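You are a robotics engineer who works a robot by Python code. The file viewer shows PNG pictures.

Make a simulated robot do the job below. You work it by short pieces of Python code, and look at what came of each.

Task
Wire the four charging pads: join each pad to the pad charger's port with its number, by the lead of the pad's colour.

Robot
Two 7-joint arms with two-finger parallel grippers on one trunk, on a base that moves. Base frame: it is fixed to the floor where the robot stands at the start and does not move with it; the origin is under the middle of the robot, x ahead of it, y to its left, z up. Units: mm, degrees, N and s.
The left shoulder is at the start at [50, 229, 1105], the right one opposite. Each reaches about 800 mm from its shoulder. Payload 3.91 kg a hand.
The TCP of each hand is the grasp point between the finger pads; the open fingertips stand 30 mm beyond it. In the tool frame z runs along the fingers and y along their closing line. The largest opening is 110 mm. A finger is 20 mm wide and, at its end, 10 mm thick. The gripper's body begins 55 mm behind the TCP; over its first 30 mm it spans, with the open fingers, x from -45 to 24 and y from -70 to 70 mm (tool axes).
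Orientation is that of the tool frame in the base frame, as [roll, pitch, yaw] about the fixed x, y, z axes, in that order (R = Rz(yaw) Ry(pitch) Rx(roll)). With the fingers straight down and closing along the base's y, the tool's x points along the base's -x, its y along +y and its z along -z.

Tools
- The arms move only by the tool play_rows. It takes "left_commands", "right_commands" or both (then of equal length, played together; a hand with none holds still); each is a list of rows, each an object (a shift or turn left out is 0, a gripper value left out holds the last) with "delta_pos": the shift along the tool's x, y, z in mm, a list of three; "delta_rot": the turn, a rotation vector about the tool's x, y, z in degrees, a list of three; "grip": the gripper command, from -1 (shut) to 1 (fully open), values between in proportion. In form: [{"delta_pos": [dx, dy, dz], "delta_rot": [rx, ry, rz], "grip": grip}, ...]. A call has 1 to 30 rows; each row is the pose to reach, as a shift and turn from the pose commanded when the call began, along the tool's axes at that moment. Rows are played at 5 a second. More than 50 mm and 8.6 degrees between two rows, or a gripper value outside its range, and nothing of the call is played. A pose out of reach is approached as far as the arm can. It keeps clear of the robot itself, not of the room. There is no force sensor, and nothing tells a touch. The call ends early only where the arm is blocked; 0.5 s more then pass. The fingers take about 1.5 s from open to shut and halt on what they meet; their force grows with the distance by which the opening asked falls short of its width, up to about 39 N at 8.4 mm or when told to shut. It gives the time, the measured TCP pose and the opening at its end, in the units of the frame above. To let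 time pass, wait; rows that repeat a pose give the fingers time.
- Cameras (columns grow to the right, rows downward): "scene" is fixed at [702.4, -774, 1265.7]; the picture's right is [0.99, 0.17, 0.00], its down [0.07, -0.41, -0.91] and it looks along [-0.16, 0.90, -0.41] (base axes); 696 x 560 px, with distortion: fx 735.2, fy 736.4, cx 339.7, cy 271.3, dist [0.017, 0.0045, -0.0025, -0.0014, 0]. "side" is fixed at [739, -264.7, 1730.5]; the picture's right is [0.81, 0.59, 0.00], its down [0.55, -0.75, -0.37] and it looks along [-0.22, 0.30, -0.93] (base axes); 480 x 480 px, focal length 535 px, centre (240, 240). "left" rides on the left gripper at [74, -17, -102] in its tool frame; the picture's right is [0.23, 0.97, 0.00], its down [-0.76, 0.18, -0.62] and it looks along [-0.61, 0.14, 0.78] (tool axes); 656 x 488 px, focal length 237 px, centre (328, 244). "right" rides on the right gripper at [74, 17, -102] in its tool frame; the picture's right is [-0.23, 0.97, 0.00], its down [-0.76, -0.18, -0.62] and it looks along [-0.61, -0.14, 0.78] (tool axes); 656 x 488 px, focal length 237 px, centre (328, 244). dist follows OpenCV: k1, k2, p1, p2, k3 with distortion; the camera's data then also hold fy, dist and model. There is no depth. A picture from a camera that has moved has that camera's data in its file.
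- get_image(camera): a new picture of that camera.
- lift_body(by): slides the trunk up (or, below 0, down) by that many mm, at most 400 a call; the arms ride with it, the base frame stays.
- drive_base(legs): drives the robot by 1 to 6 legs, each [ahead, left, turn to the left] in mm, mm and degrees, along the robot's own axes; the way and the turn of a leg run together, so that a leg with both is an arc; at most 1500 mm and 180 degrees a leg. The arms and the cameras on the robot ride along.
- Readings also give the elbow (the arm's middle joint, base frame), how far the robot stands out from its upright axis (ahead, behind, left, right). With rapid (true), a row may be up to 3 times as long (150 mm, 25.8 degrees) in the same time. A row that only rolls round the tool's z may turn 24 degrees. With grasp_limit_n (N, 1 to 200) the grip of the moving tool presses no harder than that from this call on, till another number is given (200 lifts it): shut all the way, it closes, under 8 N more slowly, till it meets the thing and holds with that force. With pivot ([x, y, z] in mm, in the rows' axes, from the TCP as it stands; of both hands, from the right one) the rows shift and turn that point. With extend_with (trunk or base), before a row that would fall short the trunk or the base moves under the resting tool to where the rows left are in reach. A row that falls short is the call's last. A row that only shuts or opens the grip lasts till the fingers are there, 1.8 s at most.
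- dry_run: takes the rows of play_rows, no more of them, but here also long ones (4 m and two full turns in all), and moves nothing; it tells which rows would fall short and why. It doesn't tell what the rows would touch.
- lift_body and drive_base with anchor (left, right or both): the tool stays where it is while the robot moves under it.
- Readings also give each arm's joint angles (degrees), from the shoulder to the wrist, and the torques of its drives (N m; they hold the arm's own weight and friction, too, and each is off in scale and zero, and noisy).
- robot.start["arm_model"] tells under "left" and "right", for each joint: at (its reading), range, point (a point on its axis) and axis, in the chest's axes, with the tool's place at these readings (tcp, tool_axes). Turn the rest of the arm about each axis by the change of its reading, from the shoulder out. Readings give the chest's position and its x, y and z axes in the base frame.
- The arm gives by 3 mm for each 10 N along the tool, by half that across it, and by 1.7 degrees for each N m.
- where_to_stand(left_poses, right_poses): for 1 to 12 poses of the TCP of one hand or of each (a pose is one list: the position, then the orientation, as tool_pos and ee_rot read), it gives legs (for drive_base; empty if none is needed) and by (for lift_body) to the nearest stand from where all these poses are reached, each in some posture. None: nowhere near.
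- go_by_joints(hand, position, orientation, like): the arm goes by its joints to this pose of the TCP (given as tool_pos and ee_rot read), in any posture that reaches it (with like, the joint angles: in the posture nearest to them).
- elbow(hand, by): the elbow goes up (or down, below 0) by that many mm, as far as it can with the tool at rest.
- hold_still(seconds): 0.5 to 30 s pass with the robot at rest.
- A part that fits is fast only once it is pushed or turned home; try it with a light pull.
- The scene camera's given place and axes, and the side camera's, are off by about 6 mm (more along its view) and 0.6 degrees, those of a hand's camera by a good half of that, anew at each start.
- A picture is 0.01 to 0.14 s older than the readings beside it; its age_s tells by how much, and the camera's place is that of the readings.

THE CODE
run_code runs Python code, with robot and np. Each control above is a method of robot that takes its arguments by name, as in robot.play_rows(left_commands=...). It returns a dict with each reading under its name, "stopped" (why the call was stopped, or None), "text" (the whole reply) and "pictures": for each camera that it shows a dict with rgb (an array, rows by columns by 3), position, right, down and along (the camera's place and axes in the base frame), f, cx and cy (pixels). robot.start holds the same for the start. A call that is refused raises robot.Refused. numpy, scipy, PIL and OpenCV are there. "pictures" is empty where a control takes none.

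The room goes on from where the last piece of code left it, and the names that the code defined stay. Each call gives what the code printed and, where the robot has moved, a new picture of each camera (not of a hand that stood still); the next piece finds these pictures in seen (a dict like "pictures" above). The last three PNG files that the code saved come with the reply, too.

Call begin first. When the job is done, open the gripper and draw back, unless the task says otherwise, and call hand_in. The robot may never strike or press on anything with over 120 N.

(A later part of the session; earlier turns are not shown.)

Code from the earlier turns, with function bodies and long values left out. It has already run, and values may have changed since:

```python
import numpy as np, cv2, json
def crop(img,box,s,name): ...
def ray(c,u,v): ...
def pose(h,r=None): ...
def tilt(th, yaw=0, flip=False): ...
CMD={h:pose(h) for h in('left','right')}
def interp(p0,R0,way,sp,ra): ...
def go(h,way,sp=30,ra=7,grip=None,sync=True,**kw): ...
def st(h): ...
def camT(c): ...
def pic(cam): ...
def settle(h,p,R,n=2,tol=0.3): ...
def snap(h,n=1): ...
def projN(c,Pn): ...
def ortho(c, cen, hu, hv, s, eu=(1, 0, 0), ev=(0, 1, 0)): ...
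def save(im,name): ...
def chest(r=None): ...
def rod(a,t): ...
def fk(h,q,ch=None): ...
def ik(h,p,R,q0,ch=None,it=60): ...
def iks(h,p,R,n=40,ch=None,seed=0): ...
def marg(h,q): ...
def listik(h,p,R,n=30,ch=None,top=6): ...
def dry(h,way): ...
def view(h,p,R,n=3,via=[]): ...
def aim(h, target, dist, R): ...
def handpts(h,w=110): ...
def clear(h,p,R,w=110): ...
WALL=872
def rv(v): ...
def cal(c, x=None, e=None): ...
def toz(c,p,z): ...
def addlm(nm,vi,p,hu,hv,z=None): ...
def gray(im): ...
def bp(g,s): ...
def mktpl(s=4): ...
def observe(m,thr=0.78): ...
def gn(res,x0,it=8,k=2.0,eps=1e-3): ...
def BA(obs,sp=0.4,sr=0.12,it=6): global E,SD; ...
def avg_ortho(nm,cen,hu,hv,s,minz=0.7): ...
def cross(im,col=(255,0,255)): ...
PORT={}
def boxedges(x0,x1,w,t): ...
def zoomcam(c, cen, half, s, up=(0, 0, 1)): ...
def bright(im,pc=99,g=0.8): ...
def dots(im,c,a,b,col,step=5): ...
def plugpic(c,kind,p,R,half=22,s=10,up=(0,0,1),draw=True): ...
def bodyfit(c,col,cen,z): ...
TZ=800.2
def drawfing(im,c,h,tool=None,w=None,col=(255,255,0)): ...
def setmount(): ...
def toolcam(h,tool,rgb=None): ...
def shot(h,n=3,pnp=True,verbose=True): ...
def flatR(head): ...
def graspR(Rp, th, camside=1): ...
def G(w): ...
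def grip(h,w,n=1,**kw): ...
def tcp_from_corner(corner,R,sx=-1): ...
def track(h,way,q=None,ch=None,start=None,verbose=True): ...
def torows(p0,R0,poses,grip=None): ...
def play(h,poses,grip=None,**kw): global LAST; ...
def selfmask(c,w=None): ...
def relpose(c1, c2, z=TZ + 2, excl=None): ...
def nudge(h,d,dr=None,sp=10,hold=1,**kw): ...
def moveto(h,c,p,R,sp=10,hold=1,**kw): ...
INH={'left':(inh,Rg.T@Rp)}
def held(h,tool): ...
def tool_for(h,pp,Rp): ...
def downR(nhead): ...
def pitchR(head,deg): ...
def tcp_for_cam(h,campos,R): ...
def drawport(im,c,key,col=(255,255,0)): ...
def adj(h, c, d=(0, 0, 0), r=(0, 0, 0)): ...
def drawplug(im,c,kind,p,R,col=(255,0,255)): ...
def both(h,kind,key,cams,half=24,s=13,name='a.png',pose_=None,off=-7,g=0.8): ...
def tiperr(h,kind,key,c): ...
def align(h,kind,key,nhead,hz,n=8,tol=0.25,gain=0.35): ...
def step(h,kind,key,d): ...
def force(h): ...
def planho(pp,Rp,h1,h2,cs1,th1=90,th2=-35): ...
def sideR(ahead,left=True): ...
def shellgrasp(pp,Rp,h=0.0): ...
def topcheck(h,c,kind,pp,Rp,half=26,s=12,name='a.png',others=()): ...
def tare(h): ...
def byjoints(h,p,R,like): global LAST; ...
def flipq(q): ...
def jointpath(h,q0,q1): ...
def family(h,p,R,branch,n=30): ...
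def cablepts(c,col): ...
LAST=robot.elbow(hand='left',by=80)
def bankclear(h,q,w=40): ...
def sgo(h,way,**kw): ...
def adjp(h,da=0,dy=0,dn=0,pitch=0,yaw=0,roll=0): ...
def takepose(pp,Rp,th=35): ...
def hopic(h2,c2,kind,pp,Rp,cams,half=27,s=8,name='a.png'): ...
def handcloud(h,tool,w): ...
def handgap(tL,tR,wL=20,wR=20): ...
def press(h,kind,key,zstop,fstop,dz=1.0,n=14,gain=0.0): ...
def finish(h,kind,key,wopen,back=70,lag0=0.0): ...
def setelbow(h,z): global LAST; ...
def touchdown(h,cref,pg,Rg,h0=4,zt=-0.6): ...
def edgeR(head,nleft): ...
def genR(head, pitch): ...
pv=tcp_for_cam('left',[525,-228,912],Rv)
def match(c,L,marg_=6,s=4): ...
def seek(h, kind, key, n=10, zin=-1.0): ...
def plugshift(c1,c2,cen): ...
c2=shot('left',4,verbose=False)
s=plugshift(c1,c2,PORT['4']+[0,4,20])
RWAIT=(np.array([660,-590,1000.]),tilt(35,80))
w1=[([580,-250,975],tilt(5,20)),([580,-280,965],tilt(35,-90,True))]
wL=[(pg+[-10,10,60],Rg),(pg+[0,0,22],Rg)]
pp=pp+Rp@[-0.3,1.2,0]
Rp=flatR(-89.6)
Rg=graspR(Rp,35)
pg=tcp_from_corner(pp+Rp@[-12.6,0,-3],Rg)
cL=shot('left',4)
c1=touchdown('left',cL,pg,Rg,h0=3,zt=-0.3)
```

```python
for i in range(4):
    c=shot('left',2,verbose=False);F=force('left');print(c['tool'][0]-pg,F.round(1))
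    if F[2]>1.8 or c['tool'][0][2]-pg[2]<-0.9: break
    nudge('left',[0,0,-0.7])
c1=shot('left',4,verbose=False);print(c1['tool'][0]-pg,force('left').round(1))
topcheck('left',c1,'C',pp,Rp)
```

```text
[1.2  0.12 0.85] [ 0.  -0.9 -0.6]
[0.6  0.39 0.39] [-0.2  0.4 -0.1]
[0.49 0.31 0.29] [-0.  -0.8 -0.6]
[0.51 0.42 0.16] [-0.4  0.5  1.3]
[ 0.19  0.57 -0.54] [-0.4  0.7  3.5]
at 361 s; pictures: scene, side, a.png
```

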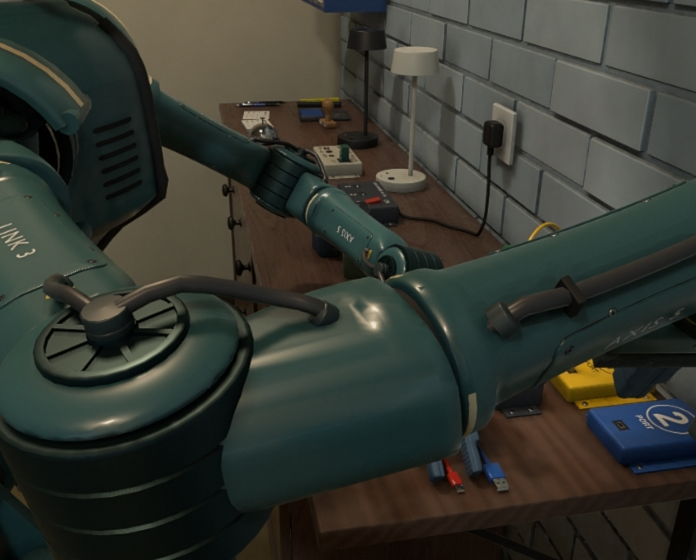

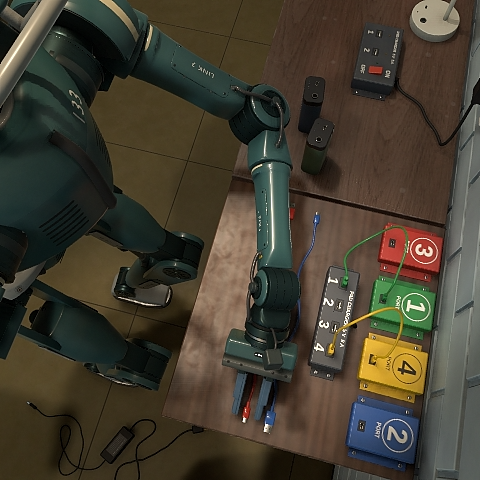

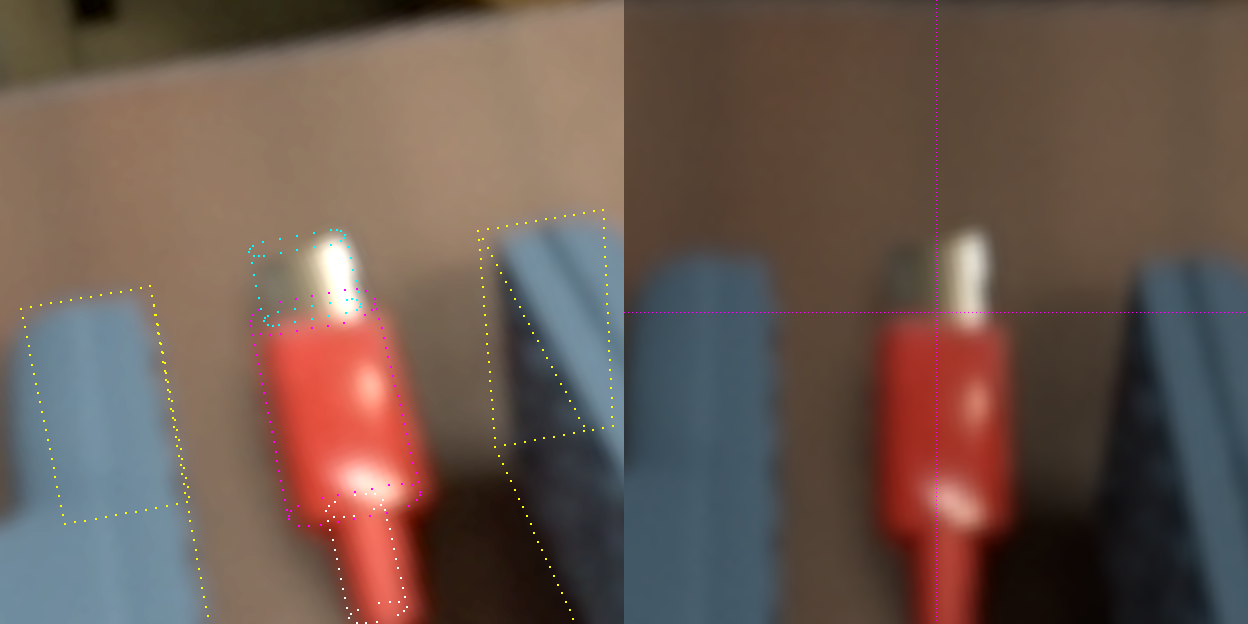

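```python
pp=pp+Rp@[-0.9,-0.5,0];pt,Rt=c1['tool'];inh=Rt.T@(pp-pt);inh[1]=0;INH['left']=(inh,Rg.T@Rp);print(inh)
nudge('left',[0,0,1.0]);grip('left',16);grip('left',0,2);print(LAST['left_width'])
nudge('left',[-5,0,30]);print(LAST['left_width'])
adjp('left',dy=-0.2)
PM=np.array([620,-310,865.])
way=[tool_for('left',[580,-420,880],pitchR(-90,20)),tool_for('left',[595,-350,890],pitchR(-120,55)),tool_for('left',[615,-315,880],downR(-160)),tool_for('left',PM,downR(180))]
track('left',way)
sgo('left',way,sp=15,ra=5,sync=False);st('left')
Rv=tilt(63,80);pv=tcp_for_cam('right',PM+[-24,-195,52],Rv);wR=[(pv+[0,-70,50],Rv),(pv,Rv)];track('right',wR)
print(min(handgap(pose('left'),t,10,0) for t in interp(*pose('right'),wR,20,8)))
```

```text
[ 0.11  0.   38.02]
10.1
10.1
   [ 76.   7. -84.  91. -99.  60.  -7.] e 0.0 elbow [ 528.    7. 1049.]
   [ 91.  -5. -91.  77. -89.  89. -38.] e 0.0 elbow [ 533.  -56. 1124.]
   [ 100.   -9. -108.   94. -111.   90.  -54.] e 0.0 elbow [ 526.  -78. 1166.]
   [ 101.   -1. -112.  104. -119.   78.  -66.] e 0.0 elbow [ 532.  -37. 1170.]
  worst (14.008016209560378, array([ 100.,   -9., -108.,   94., -111.,   90.,  -54.]))
left p [ 597.53 -311.49  899.6 ] err [-0.76 -1.29  3.39] rot err [-0.16 -0.3   0.18] w 10.1 q [100.8, -1.5, -111.3, 104.1, -119.3, 78.2, -65.8] elb [ 532.49  -35.58 1173.3 ]
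   [ 67.  70. -71. 102. 139. -55. -70.] e 0.0 elbow [ 335. -753. 1080.]
   [ 64.  62. -76. 105. 132. -43. -66.] e 0.0 elbow [ 368. -733. 1055.]
  worst (24.97491800870813, array([ 67.,  70., -71., 102., 139., -55., -70.]))
16.773326209189875
at 372 s; pictures: scene, left, side
```

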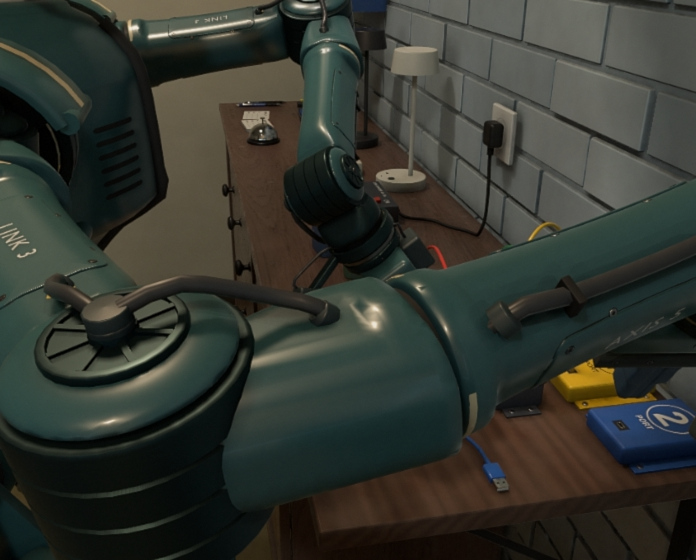

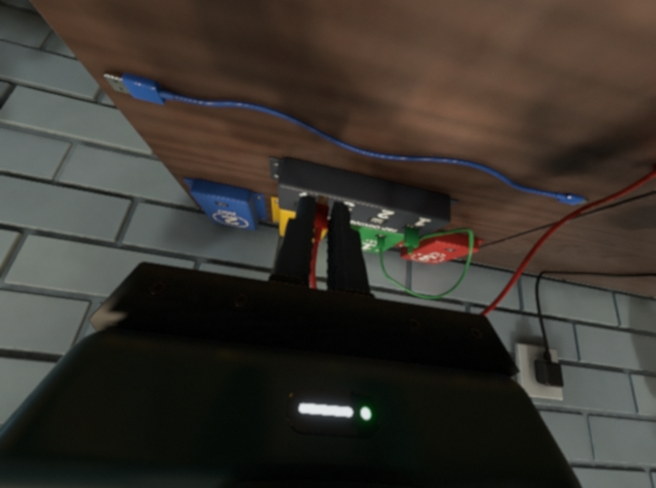

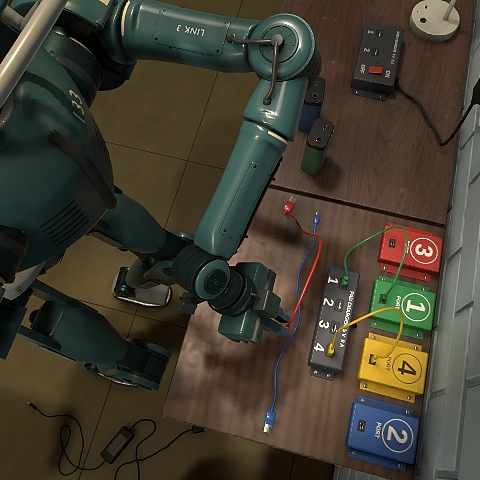

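```python
sgo('right',[wR[0],(pv+[0,-6,0],Rv)],sp=20,sync=False);st('right')
cL=shot('left',6);cR=shot('right',6)
both('left','C',None,[cL,cR])
```

```text
right p [ 631.72 -390.93  937.9 ] err [-2.21 -1.59  0.7 ] rot err [ 0.09 -0.06  0.01] w 0.0 q [63.5, 63.1, -74.2, 104.8, 132.1, -44.0, -67.0] elb [ 361.44 -736.93 1055.4 ]
left tool [ 598.   -311.99  899.37] vs cmd [-0.29 -1.79  3.17] [-0.09 -0.34  0.22]
right pnp n 3 med px 0.01 corr [-0.26  0.19 -0.25 -0.02  0.05  0.02] sd [0.11 0.28 0.16]
right tool [ 632.39 -391.44  937.37] vs cmd [-1.54 -2.1   0.17] [ 0.08 -0.05 -0.01]
at 375 s; pictures: scene, right, side, a.png
```

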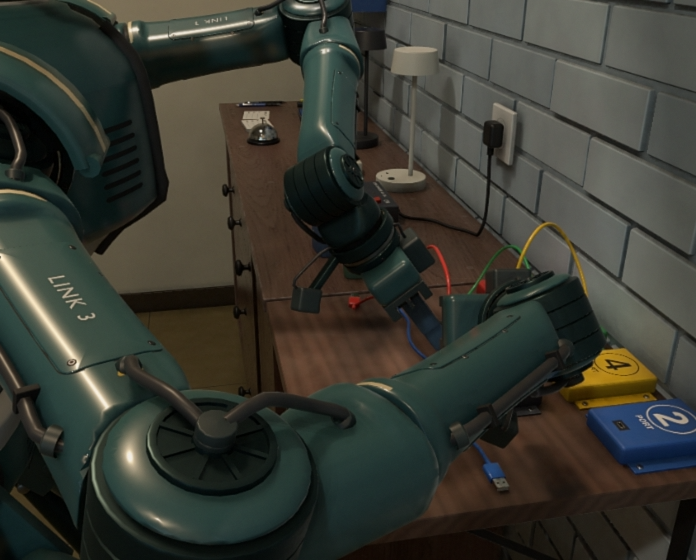

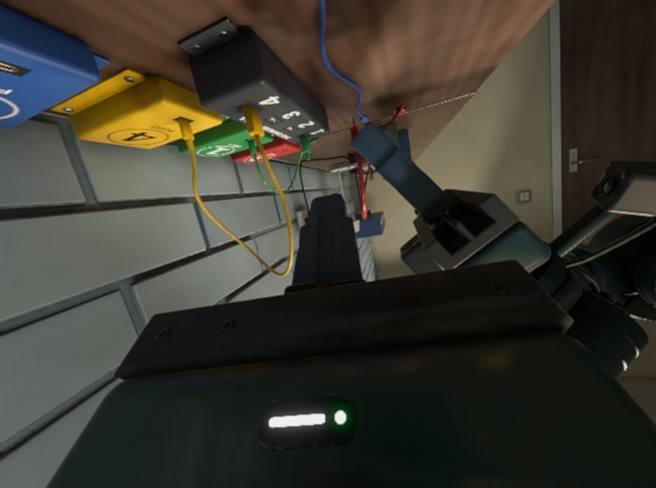

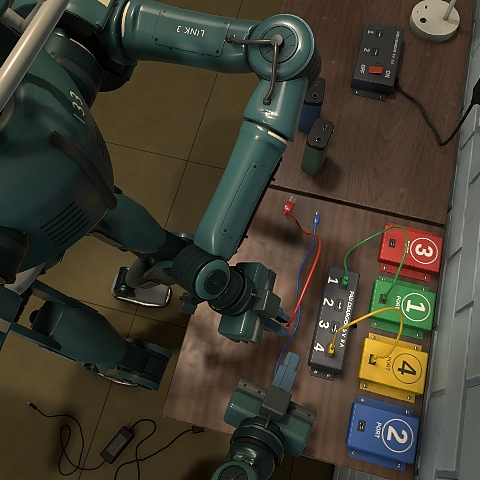

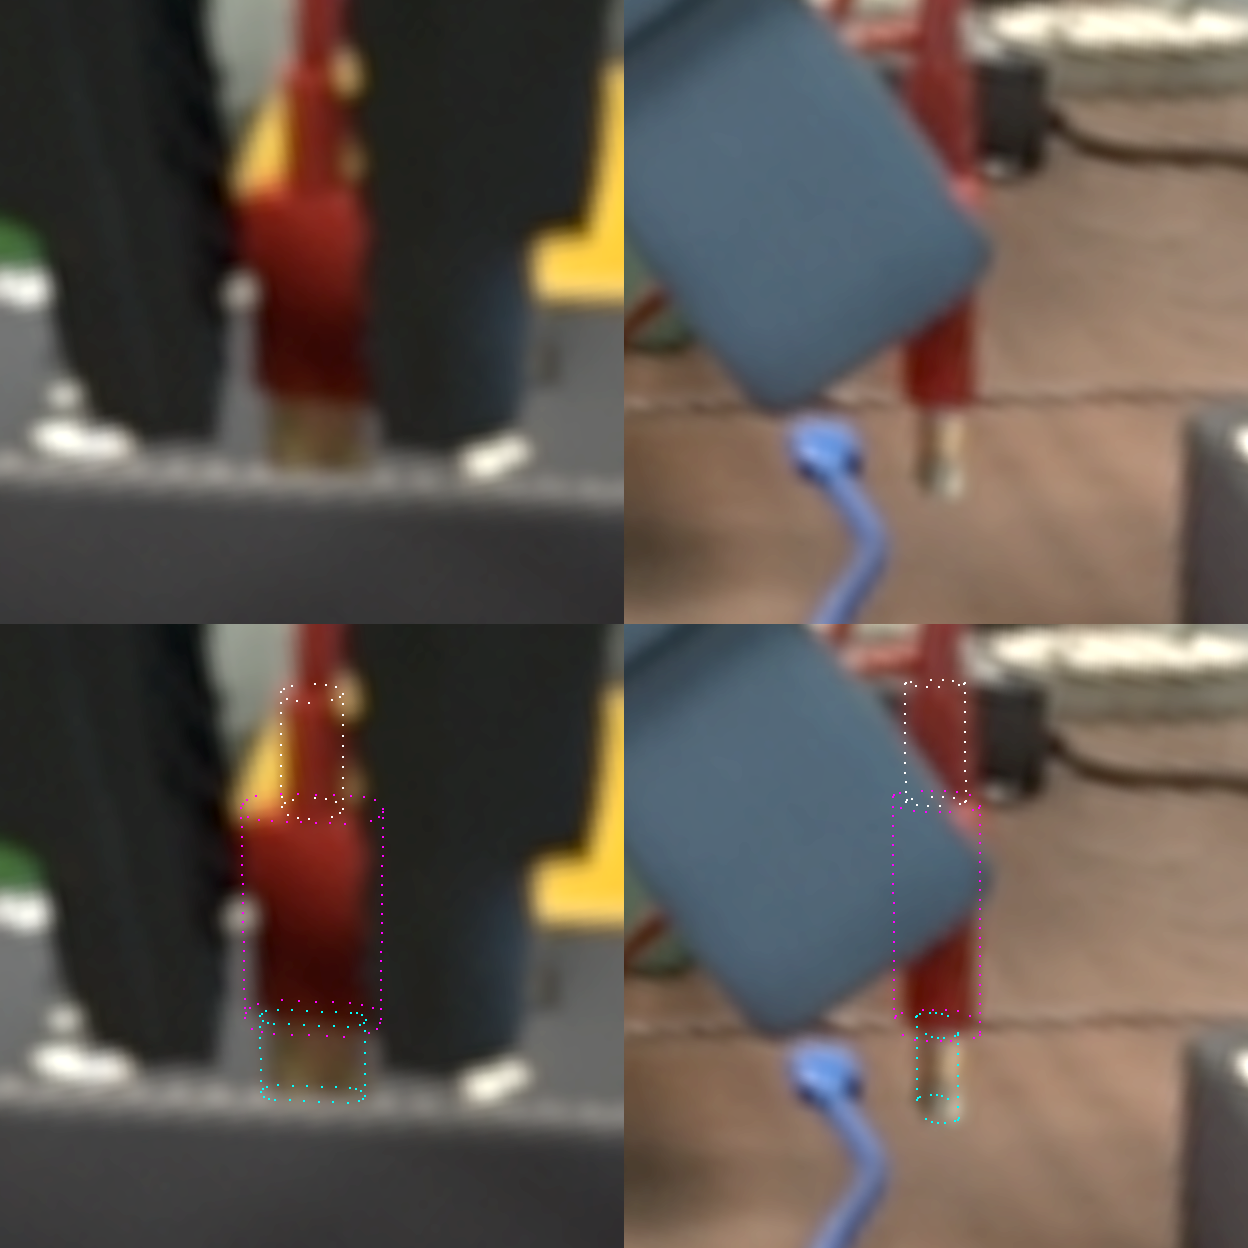

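```python
adj('left',cL,[-0.2,0,0])
sgo('right',[wR[0],RWAIT],sync=False)
way=[tool_for('left',[630,-240,920],downR(180)),tool_for('left',[700,-125,925],downR(180)),tool_for('left',PORT['R']+[-25,0,60],downR(180))]
track('left',way+[tool_for('left',PORT['R'],downR(180))])
sgo('left',way,sp=12,sync=False);st('left')
cL=shot('left',3)
```

```text
[ 108.   13. -110.  116. -116.   77.  -71.] e 0.0 elbow [ 520.   41. 1211.]
   [ 110.   34. -115.  115. -118.   67.  -90.] e 0.0 elbow [ 482.  146. 1207.]
   [ 104.   34. -118.  105. -121.   59.  -96.] e 0.0 elbow [ 488.  148. 1180.]
   [  97.   30. -120.   95. -126.   53.  -95.] e 0.0 elbow [ 503.  129. 1145.]
  worst (26.273619450147812, array([ 103.,    3., -111.,  109., -118.,   78.,  -67.]))
left p [ 725.98 -100.27  916.1 ] err [0.74 0.41 2.46] rot err [-0.08 -0.3   0.24] w 10.1 q [104.7, 33.9, -118.4, 104.8, -121.1, 58.8, -95.1] elb [ 489.54  148.95 1181.7 ]
left pnp n 5 med px 0.03 corr [ 0.06  0.32  0.57 -0.05  0.1  -0.07] sd [0.08 0.09 0.08]
left tool [ 725.71 -100.54  916.49] vs cmd [0.48 0.14 2.85] [-0.16 -0.24  0.15]
at 382 s; pictures: scene, right, left, side
```

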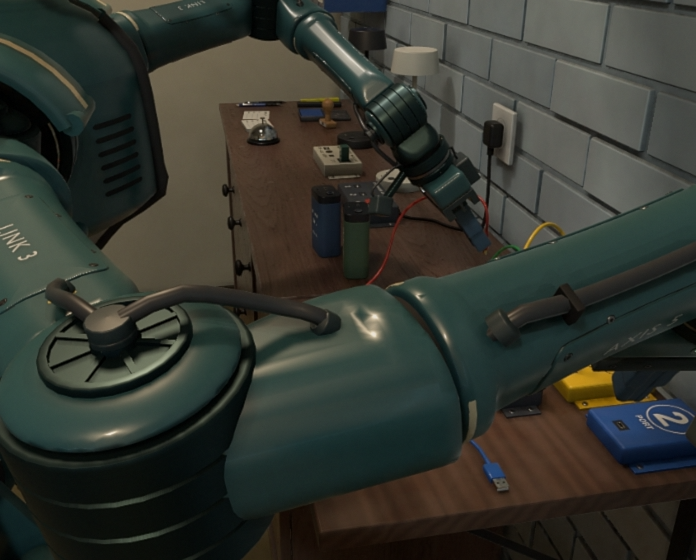

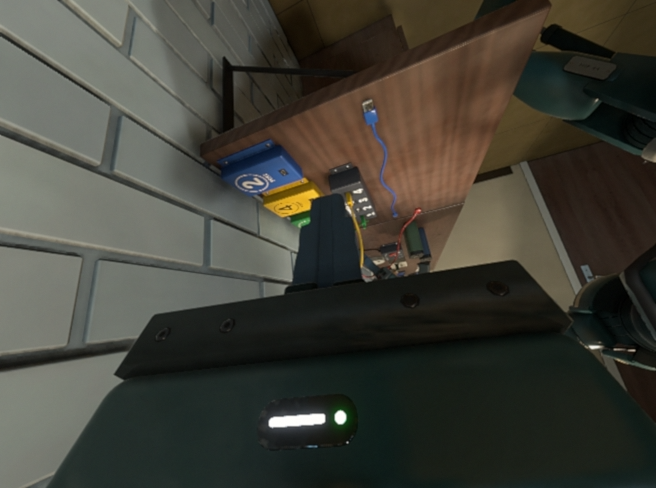

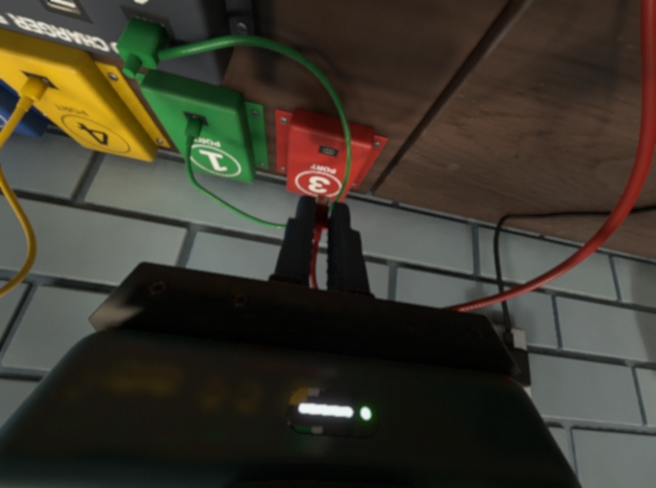

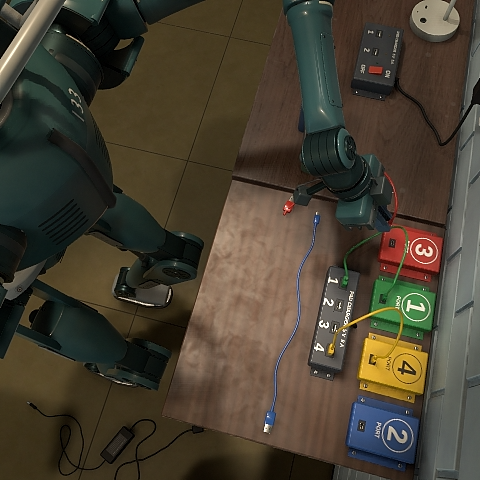

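```python
from scipy import ndimage as ndi
def cable3d(cams,col,box,step_=3,tol=2.0,thin=7):
    ds=[]
    for c in cams:
        m=cablepts(c,col).astype(np.uint8)
        ds.append(m)
    g=np.stack(np.meshgrid(*[np.arange(a,b,step_) for a,b in box],indexing='ij'),-1).reshape(-1,3);ok=np.ones(len(g),bool)
    for c,m in zip(cams,ds):
        d=ndi.distance_transform_edt(m==0);uv=projN(c,g);H,Wd=m.shape
        ins=(uv[:,0]>=0)&(uv[:,0]<Wd-1)&(uv[:,1]>=0)&(uv[:,1]<H-1);dd=np.full(len(g),99.);dd[ins]=d[uv[ins,1].round().astype(int),uv[ins,0].round().astype(int)]
        ok&=dd*((g-c['position'])@c['along'])/c['f']<tol
    return g[ok]
cS=shot('side',4)
g=cable3d([cL,cS],'G',[(690,850),(-170,-40),(826,930)])
for z in range(826,930,9):
    s=g[(g[:,2]>=z)&(g[:,2]<z+9)]
    if len(s): 
        s=s[s[:,1]>s[:,1].max()-12];print(z,s.mean(0),len(s))
```

```text
826 [ 718.75 -159.    828.5 ] 12
835 [ 730.8 -163.4  837.4] 5
844 [ 738.  -167.   845.5] 2
862 [ 690. -170.  868.] 1
871 [ 690. -170.  871.] 1
at 382 s; pictures: none, as the robot has not moved
```

```python
def onpoly(c1,pts,c2,poly,rng=(30,400)):
    poly=np.array(poly,float);D=np.vstack([np.linspace(a,b,30) for a,b in zip(poly[:-1],poly[1:])]);out=[]
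    for u,v in pts:
        o,d=ray(c1,u,v);t=np.arange(*rng,1.);Pn=o+t[:,None]*d;Pn=Pn[(Pn[:,2]>TZ)&(Pn[:,0]<WALL)];uv=projN(c2,Pn)
        e=np.linalg.norm(uv[:,None]-D[None],axis=2).min(1);i=e.argmin();out.append(Pn[i]);print((u,v),Pn[i],'%.1f'%e[i])
    return np.array(out)
ring=onpoly(cL,[(200,45),(240,39),(300,62),(335,100),(349,150),(345,190),(280,225),(230,210)],cS,[(345,275),(344,260),(350,250),(365,238),(385,229),(397,227),(404,231),(407,250),(400,275),(388,295)])
crop(cS['rgb'],(320,190,450,320),7,'a.png')
```

```text
(200, 45) [ 695.02 -176.56  840.93] 0.1
(240, 39) [ 692.68 -159.14  832.77] 0.1
(300, 62) [ 703.21 -129.94  822.49] 0.3
(335, 100) [ 721.17 -105.39  822.52] 0.1
(349, 150) [748.85 -86.59 835.31] 0.1
(345, 190) [769.55 -81.66 857.44] 1.4
(280, 225) [ 780.38 -127.83  894.2 ] 0.1
(230, 210) [ 709.87 -146.71  916.36] 0.2
at 382 s; pictures: a.png
```

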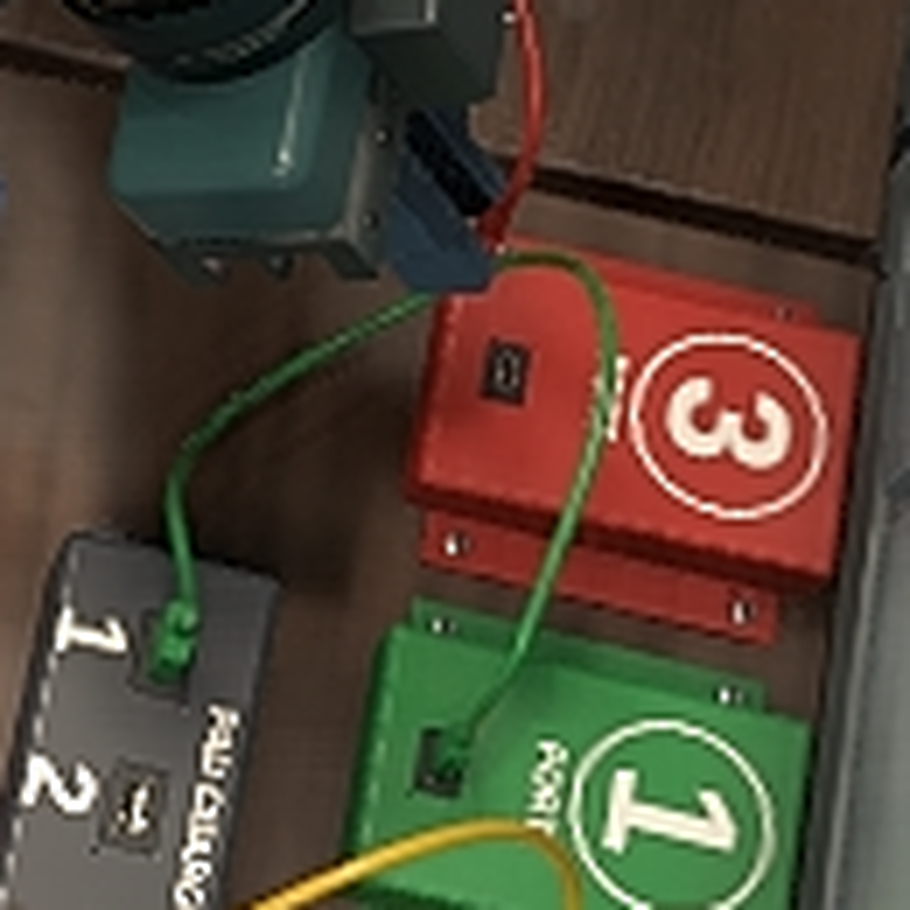

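```python
print(PORT, INH)
for cam in ['scene','side','left']:
    r=robot.get_image(camera=cam)
    from PIL import Image
    Image.fromarray(r['pictures'][cam]['rgb']).save(f'/tmp/{cam}_now.png')
```

```text
{'1': array([ 698.55, -202.5 ,  834.4 ]), '2': array([ 698.45, -242.65,  834.4 ]), '3': array([ 698.35, -282.8 ,  834.4 ]), '4': array([ 698.25, -322.95,  834.4 ]), 'G': array([ 771.63, -208.69,  822.36]), 'B': array([ 771.22, -424.97,  822.39]), 'R': array([ 771.75, -100.49,  822.44]), 'Y': array([ 771.38, -316.78,  822.4 ])} {'left': (array([ 0.27,  0.2 , 37.9 ]), array([[ 0.57,  0.  ,  0.82],
       [ 0.  , -1.  , -0.  ],
       [ 0.82,  0.  , -0.57]])), 'right': (array([ 3.55,  0.25, 38.87]), array([[ 0.74, -0.67,  0.  ],
       [ 0.  ,  0.  , -1.  ],
       [ 0.67,  0.74,  0.  ]]))}
at 382 s; pictures: scene_now.png, side_now.png, left_now.png
```

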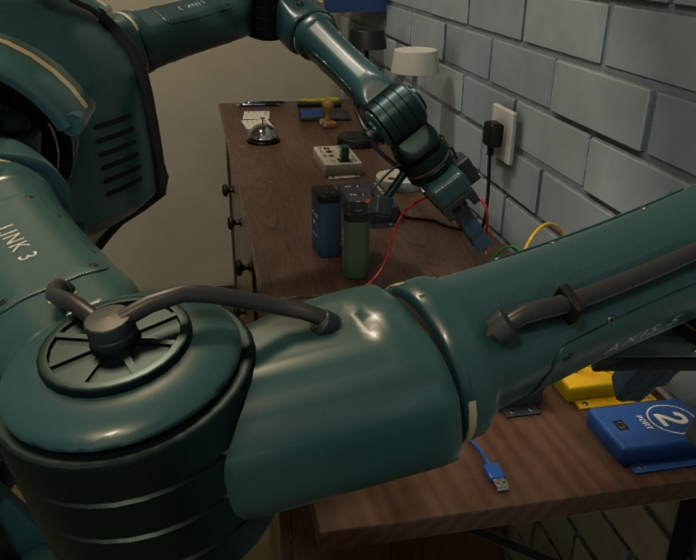

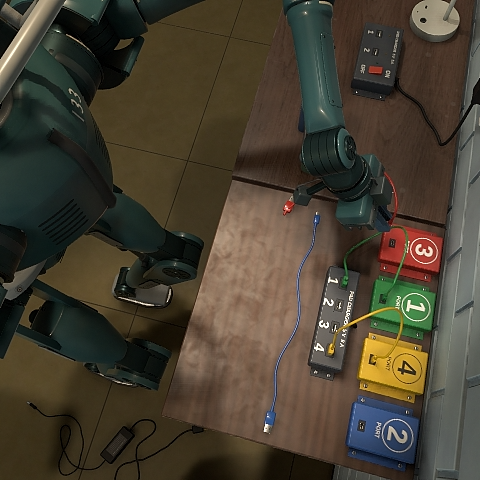

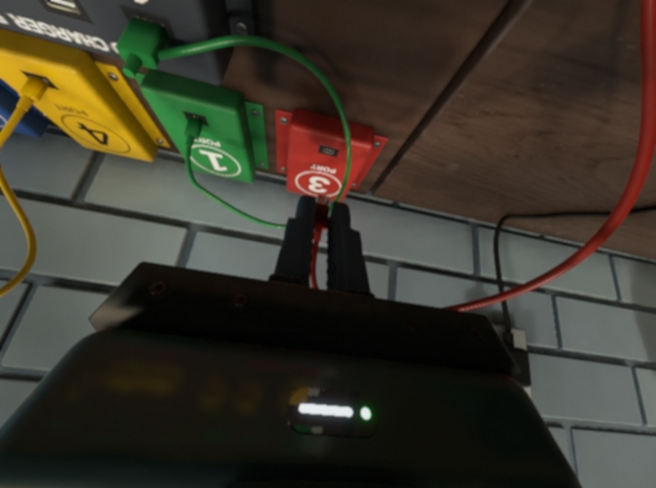

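```python
h='left'
Rp=downR(180)
c=shot(h,2)
print(CMD[h][0],pose(h)[0],c['tool'][0])
nudge(h,[0,-18,0],sp=8)
nudge(h,[5,0,-42],sp=7)
c=shot(h,2)
print(tiperr(h,'C','R',c))
r=robot.get_image(camera='side');crop(r['pictures']['side']['rgb'],(300,160,460,320),4,'b.png')
save(cv2.resize(bright(c['rgb'][20:300,150:500],99.5,.7),None,fx=2.5,fy=2.5,interpolation=cv2.INTER_CUBIC),'a.png')
```

```text
left pnp n 5 med px 0.03 corr [ 0.06  0.31  0.57 -0.05  0.1  -0.06] sd [0.08 0.09 0.08]
left tool [ 725.71 -100.54  916.49] vs cmd [0.47 0.14 2.85] [-0.16 -0.24  0.15]
[ 725.24 -100.69  913.64] [ 725.98 -100.27  916.1 ] [ 725.71 -100.54  916.49]
left pnp n 4 med px 0.05 corr [-0.28  0.15 -0.29 -0.    0.04 -0.02] sd [0.1  0.1  0.13]
left tool [ 730.12 -119.08  872.76] vs cmd [-0.12 -0.39  1.12] [-0.18 -0.23  0.14]
[-19.97 -18.46  12.51]
at 385 s; pictures: scene, left, side, b.png, a.png
```

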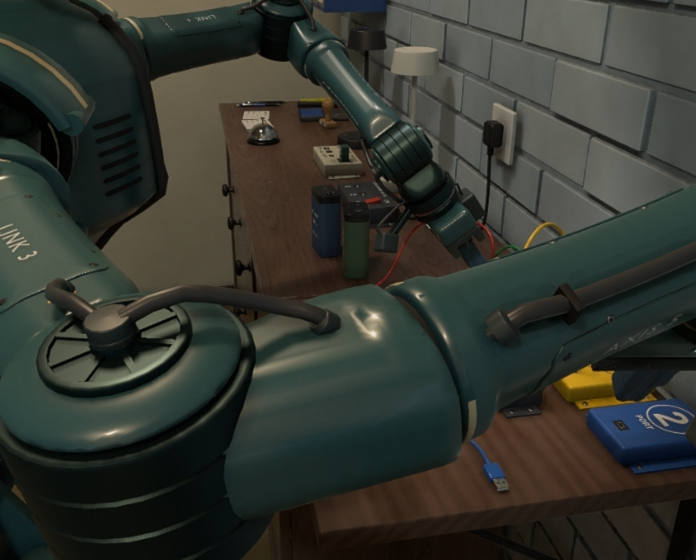

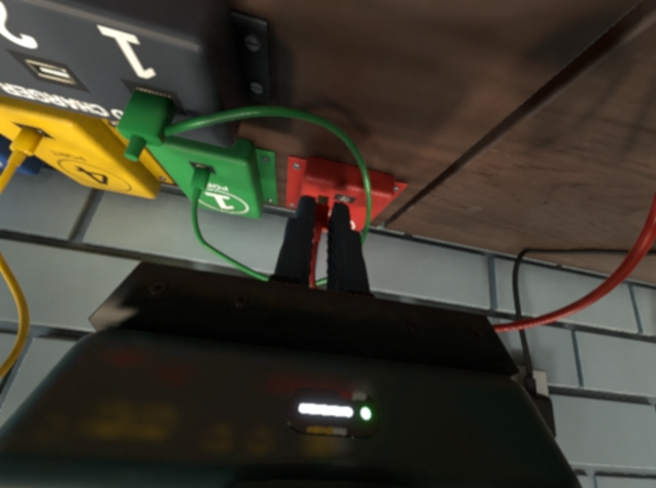

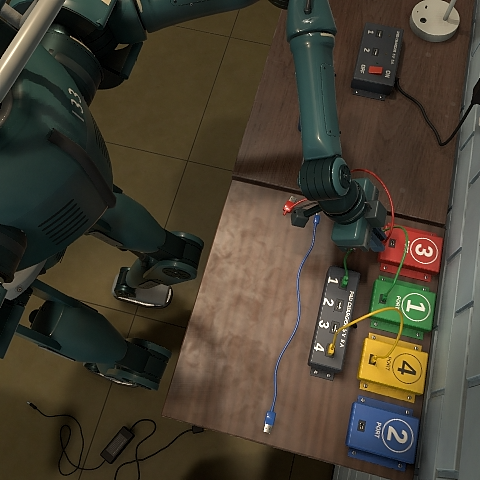

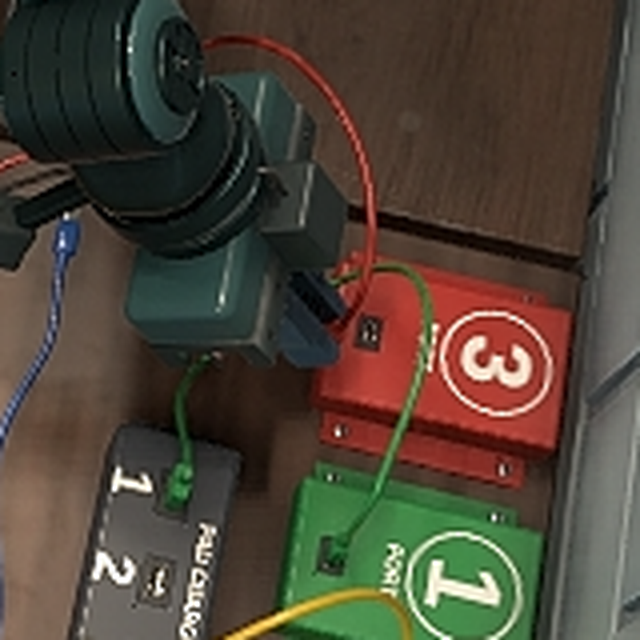

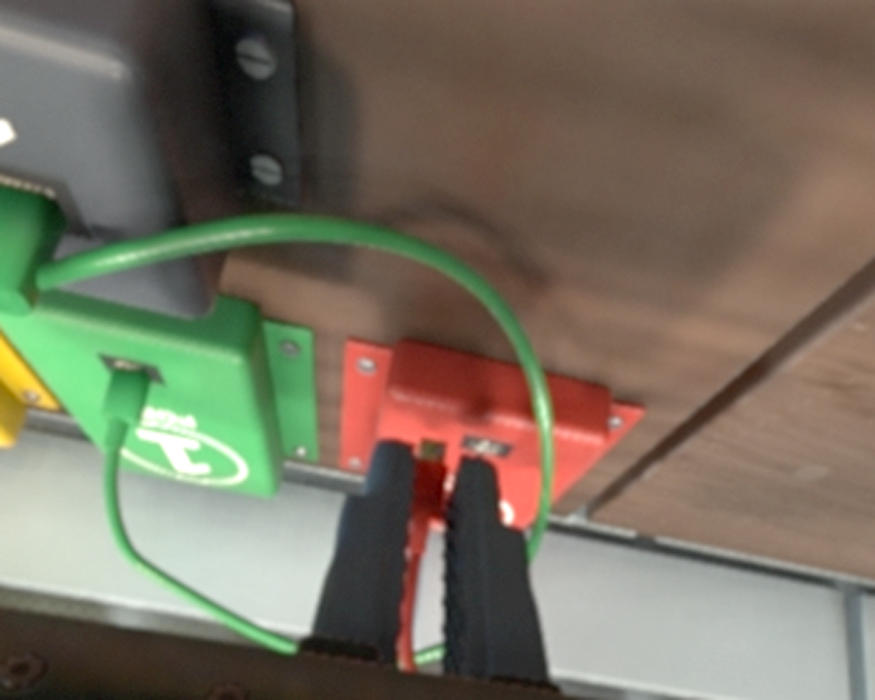

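```python
nudge(h,[2,18.5,-2],sp=5)
nudge(h,[17.5,0,-4],sp=5)
c=shot(h,2)
print(tiperr(h,'C','R',c))
r=robot.get_image(camera='side');crop(r['pictures']['side']['rgb'],(300,160,460,320),4,'b.png')
both(h,'C','R',[c],half=24,s=10,off=3)
```

```text
left pnp n 2 med px 0.01 corr [-0.33 -0.63  0.5  -0.11 -0.01 -0.04] sd [0.33 0.13 0.21]
left tool [ 748.58 -101.36  866.53] vs cmd [-1.16 -1.17  0.89] [-0.21 -0.29  0.17]
[-1.47 -0.74  6.3 ]
tip - port [-1.47 -0.74  6.3 ] axis [0.005, -0.004, -1.0] n [-1.0, -0.003, -0.005]
at 387 s; pictures: scene, left, side, b.png, a.png
```

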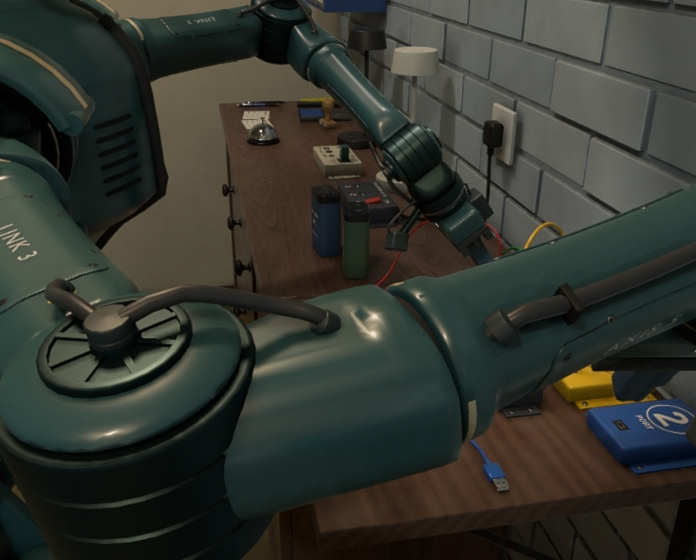

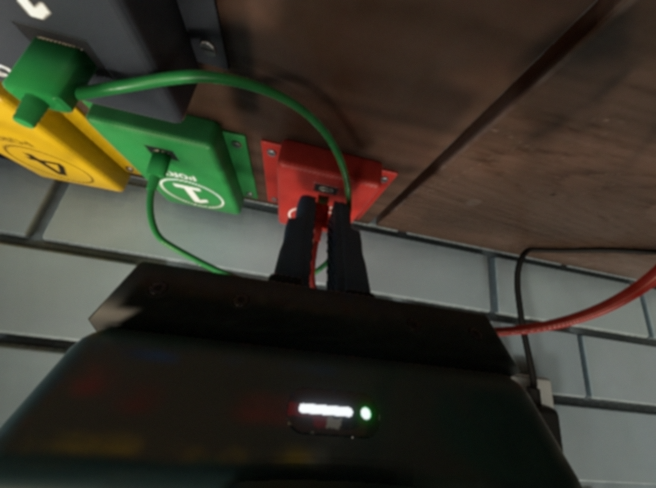

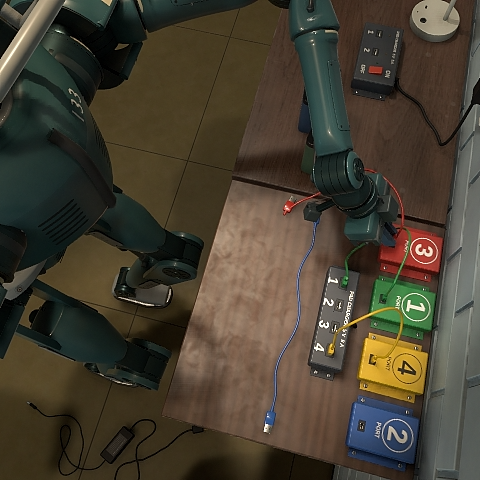

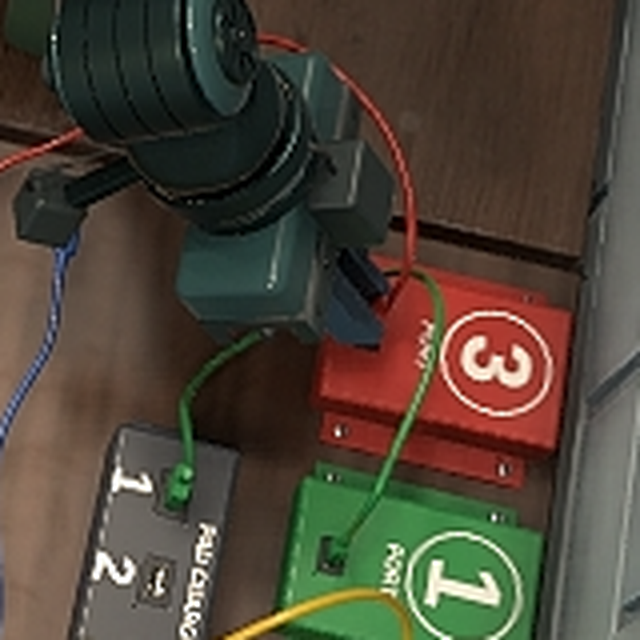

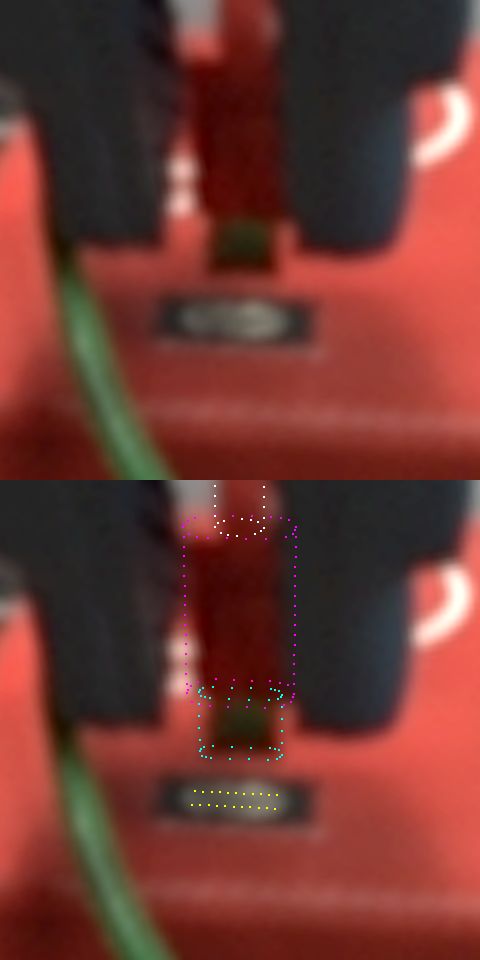

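```python
nudge(h,[0.8,0.4,-4.0],sp=4)
c=align(h,'C','R',180,1.4)
print('lag',c['tool'][0]-CMD[h][0])
both(h,'C','R',[c],half=20,s=12,off=3)
```

```text
tip-port [-0.29 -0.03  2.81] ang [ 0.14  0.29 -0.19] nlm 2 cmd [ 0.3  0.9 -0.1]
tip-port [-0.24 -0.14  2.49] ang [ 0.16  0.28 -0.21] nlm 2 cmd [ 0.4   0.91 -0.61]
tip-port [-0.24 -0.08  1.42] ang [ 0.19  0.28 -0.18] nlm 2 cmd [ 0.48  0.96 -0.99]
lag [-0.91 -0.99  0.91]
tip - port [-0.24 -0.08  1.42] axis [0.005, -0.003, -1.0] n [-1.0, -0.003, -0.005]
at 389 s; pictures: scene, left, side, a.png
```

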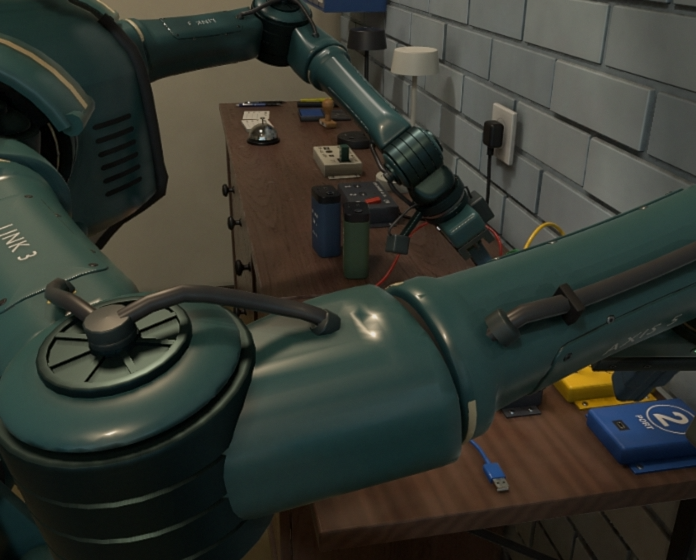

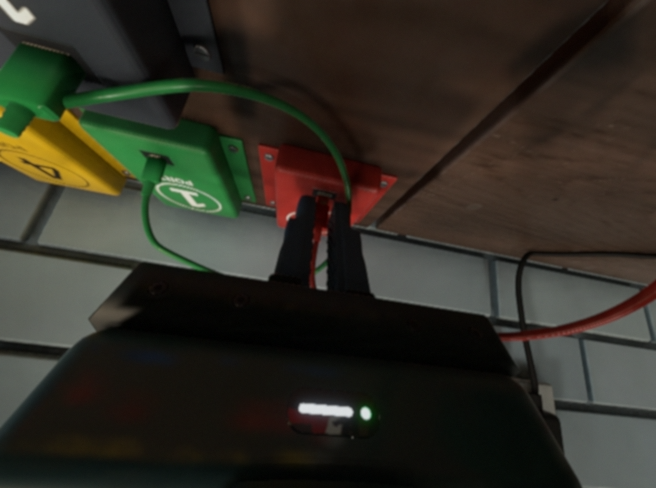

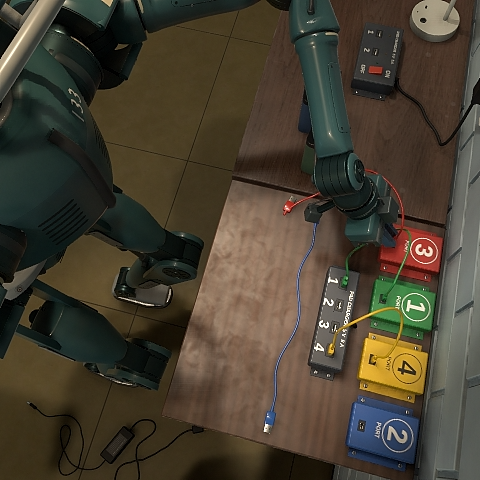

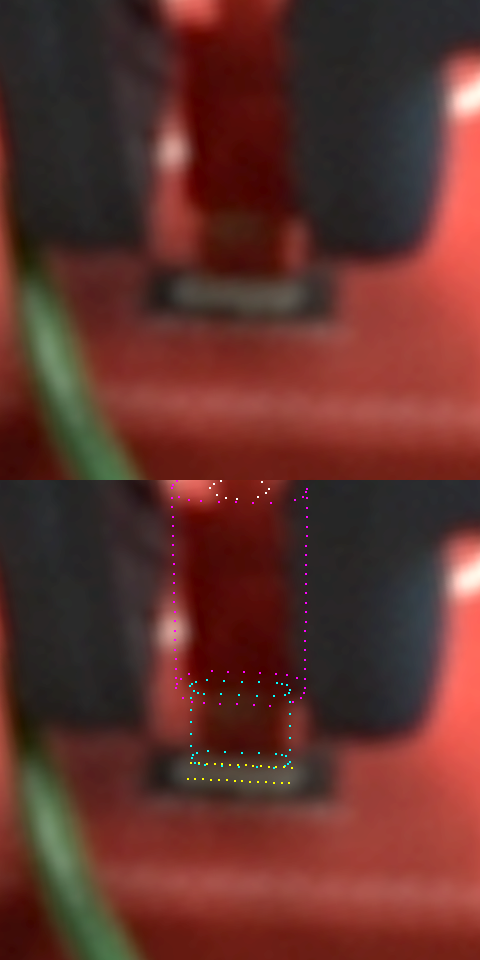

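```python
tare(h)
c,e=press(h,'C','R',-2.2,6,0.9,9)
both(h,'C','R',[c],half=20,s=12,off=3)
```

```text
cmd [-0.  -0.  -0.9] tip-port [-0.16  0.47  0.76] lag [-0.77 -0.45  1.17] nlm 2 w 10.1 F [-2.  -0.2  0.9]
cmd [ 0.  -0.  -0.9] tip-port [-0.23  0.48  0.51] lag [-0.95 -0.46  1.76] nlm 2 w 10.1 F [ 0.1 -0.4  0.8]
cmd [ 0.  -0.  -0.9] tip-port [-0.26  0.47  0.33] lag [-1.01 -0.48  2.47] nlm 2 w 10.1 F [ 0.7 -0.3  0.9]
cmd [ 0.  -0.  -0.9] tip-port [-0.07  0.49 -0.44] lag [-0.87 -0.45  2.57] nlm 2 w 10.1 F [ 0.6 -0.1  2.5]
cmd [ 0.  -0.  -0.9] tip-port [ 0.11  0.21 -0.48] lag [-0.71 -0.82  3.42] nlm 0 w 10.1 F [0.7 0.9 2.9]
cmd [-0.  -0.  -0.9] tip-port [-0.18  0.23 -0.94] lag [-0.88 -0.78  3.93] nlm 2 w 10.1 F [-1.3  0.9  4.1]
cmd [ 0.  -0.  -0.9] tip-port [-0.17  0.09 -1.15] lag [-0.89 -0.92  4.61] nlm 2 w 10.1 F [-2.   1.   5.2]
cmd [ 0.  -0.  -0.9] tip-port [ 0.27  0.71 -0.67] lag [-0.53 -0.25  5.94] nlm 0 w 10.1 F [-2.1 -0.   5.5]
cmd [-0.  -0.  -0.9] tip-port [-0.13  0.24 -1.86] lag [-1.04 -0.7   5.59] nlm 0 w 10.1 F [-0.2 -0.8  6.1]
tip - port [-0.13  0.24 -1.86] axis [0.011, -0.002, -1.0] n [-1.0, -0.003, -0.011]
at 394 s; pictures: scene, left, side, a.png
```

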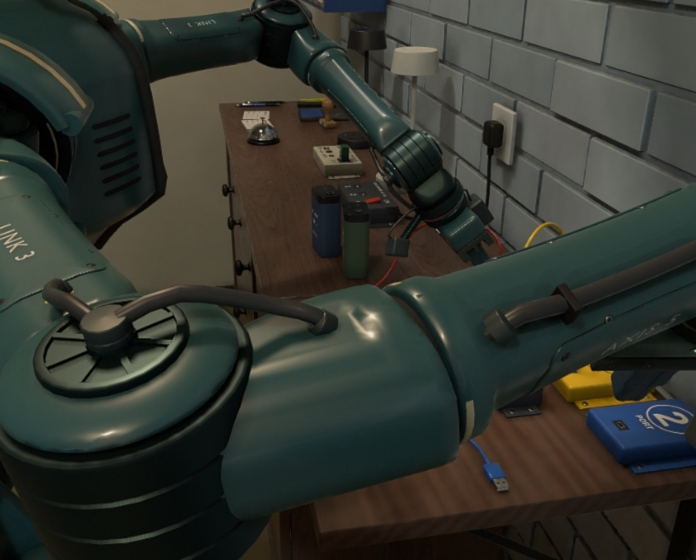

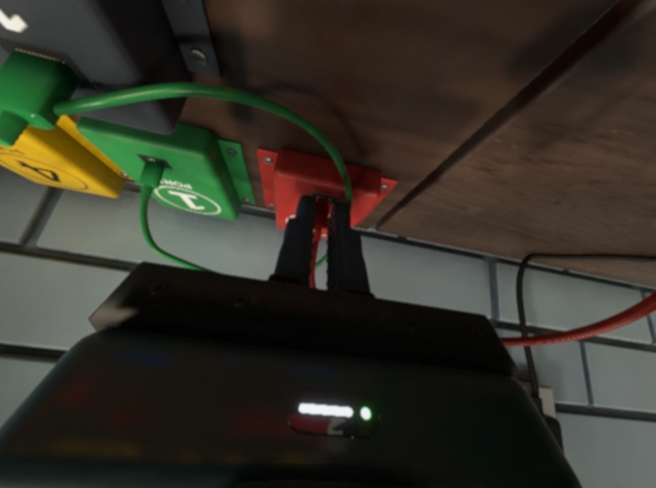

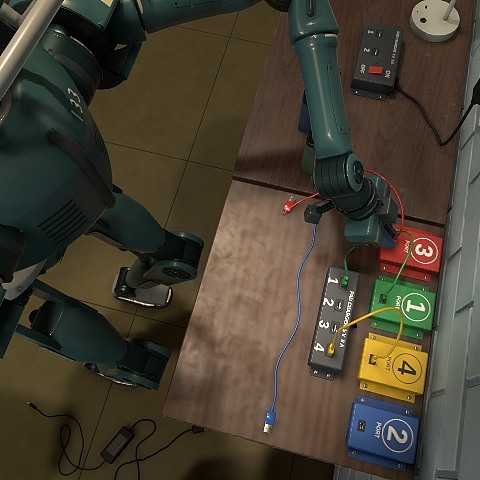

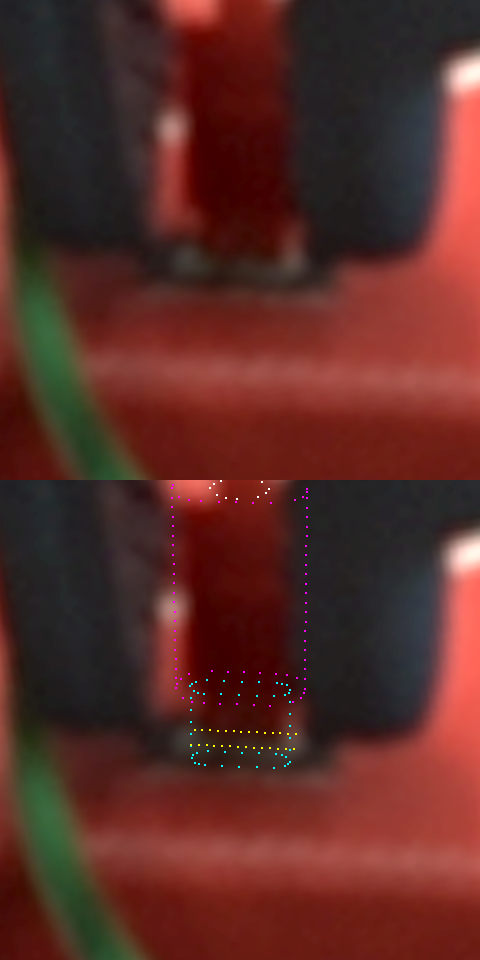

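```python
c,e=press(h,'C','R',-7.6,16,1.3,6)
both(h,'C','R',[c],half=20,s=12,off=3)
```

```text
cmd [-0.  -0.  -1.3] tip-port [ 0.04  0.4  -2.14] lag [-0.85 -0.53  6.62] nlm 0 w 10.1 F [-2.9 -0.   8. ]
cmd [-0.  -0.  -1.3] tip-port [ 0.08 -0.25 -3.42] lag [-0.83 -1.14  6.62] nlm 0 w 10.1 F [-3.1  0.2  9.2]
cmd [-0.   0.  -1.3] tip-port [-0.51  0.26 -2.85] lag [-1.52 -0.68  8.44] nlm 2 w 9.6 F [-3.8  0.5 11.1]
cmd [ 0.  -0.  -1.3] tip-port [-0.65  0.26 -3.64] lag [-1.73 -0.83  8.91] nlm 0 w 9.6 F [-4.2  2.1 12.2]
cmd [ 0.  -0.  -1.3] tip-port [ 0.17 -0.37 -5.76] lag [-0.91 -1.5   8.09] nlm 0 w 9.6 F [-3.4  2.1 12.3]
cmd [-0.   0.  -1.3] tip-port [ 0.18 -0.36 -5.79] lag [-0.9  -1.47  9.36] nlm 0 w 9.6 F [-4.2  1.5 13.4]
tip - port [ 0.18 -0.36 -5.79] axis [0.016, 0.002, -1.0] n [-1.0, -0.004, -0.016]
at 397 s; pictures: scene, left, side, a.png
```

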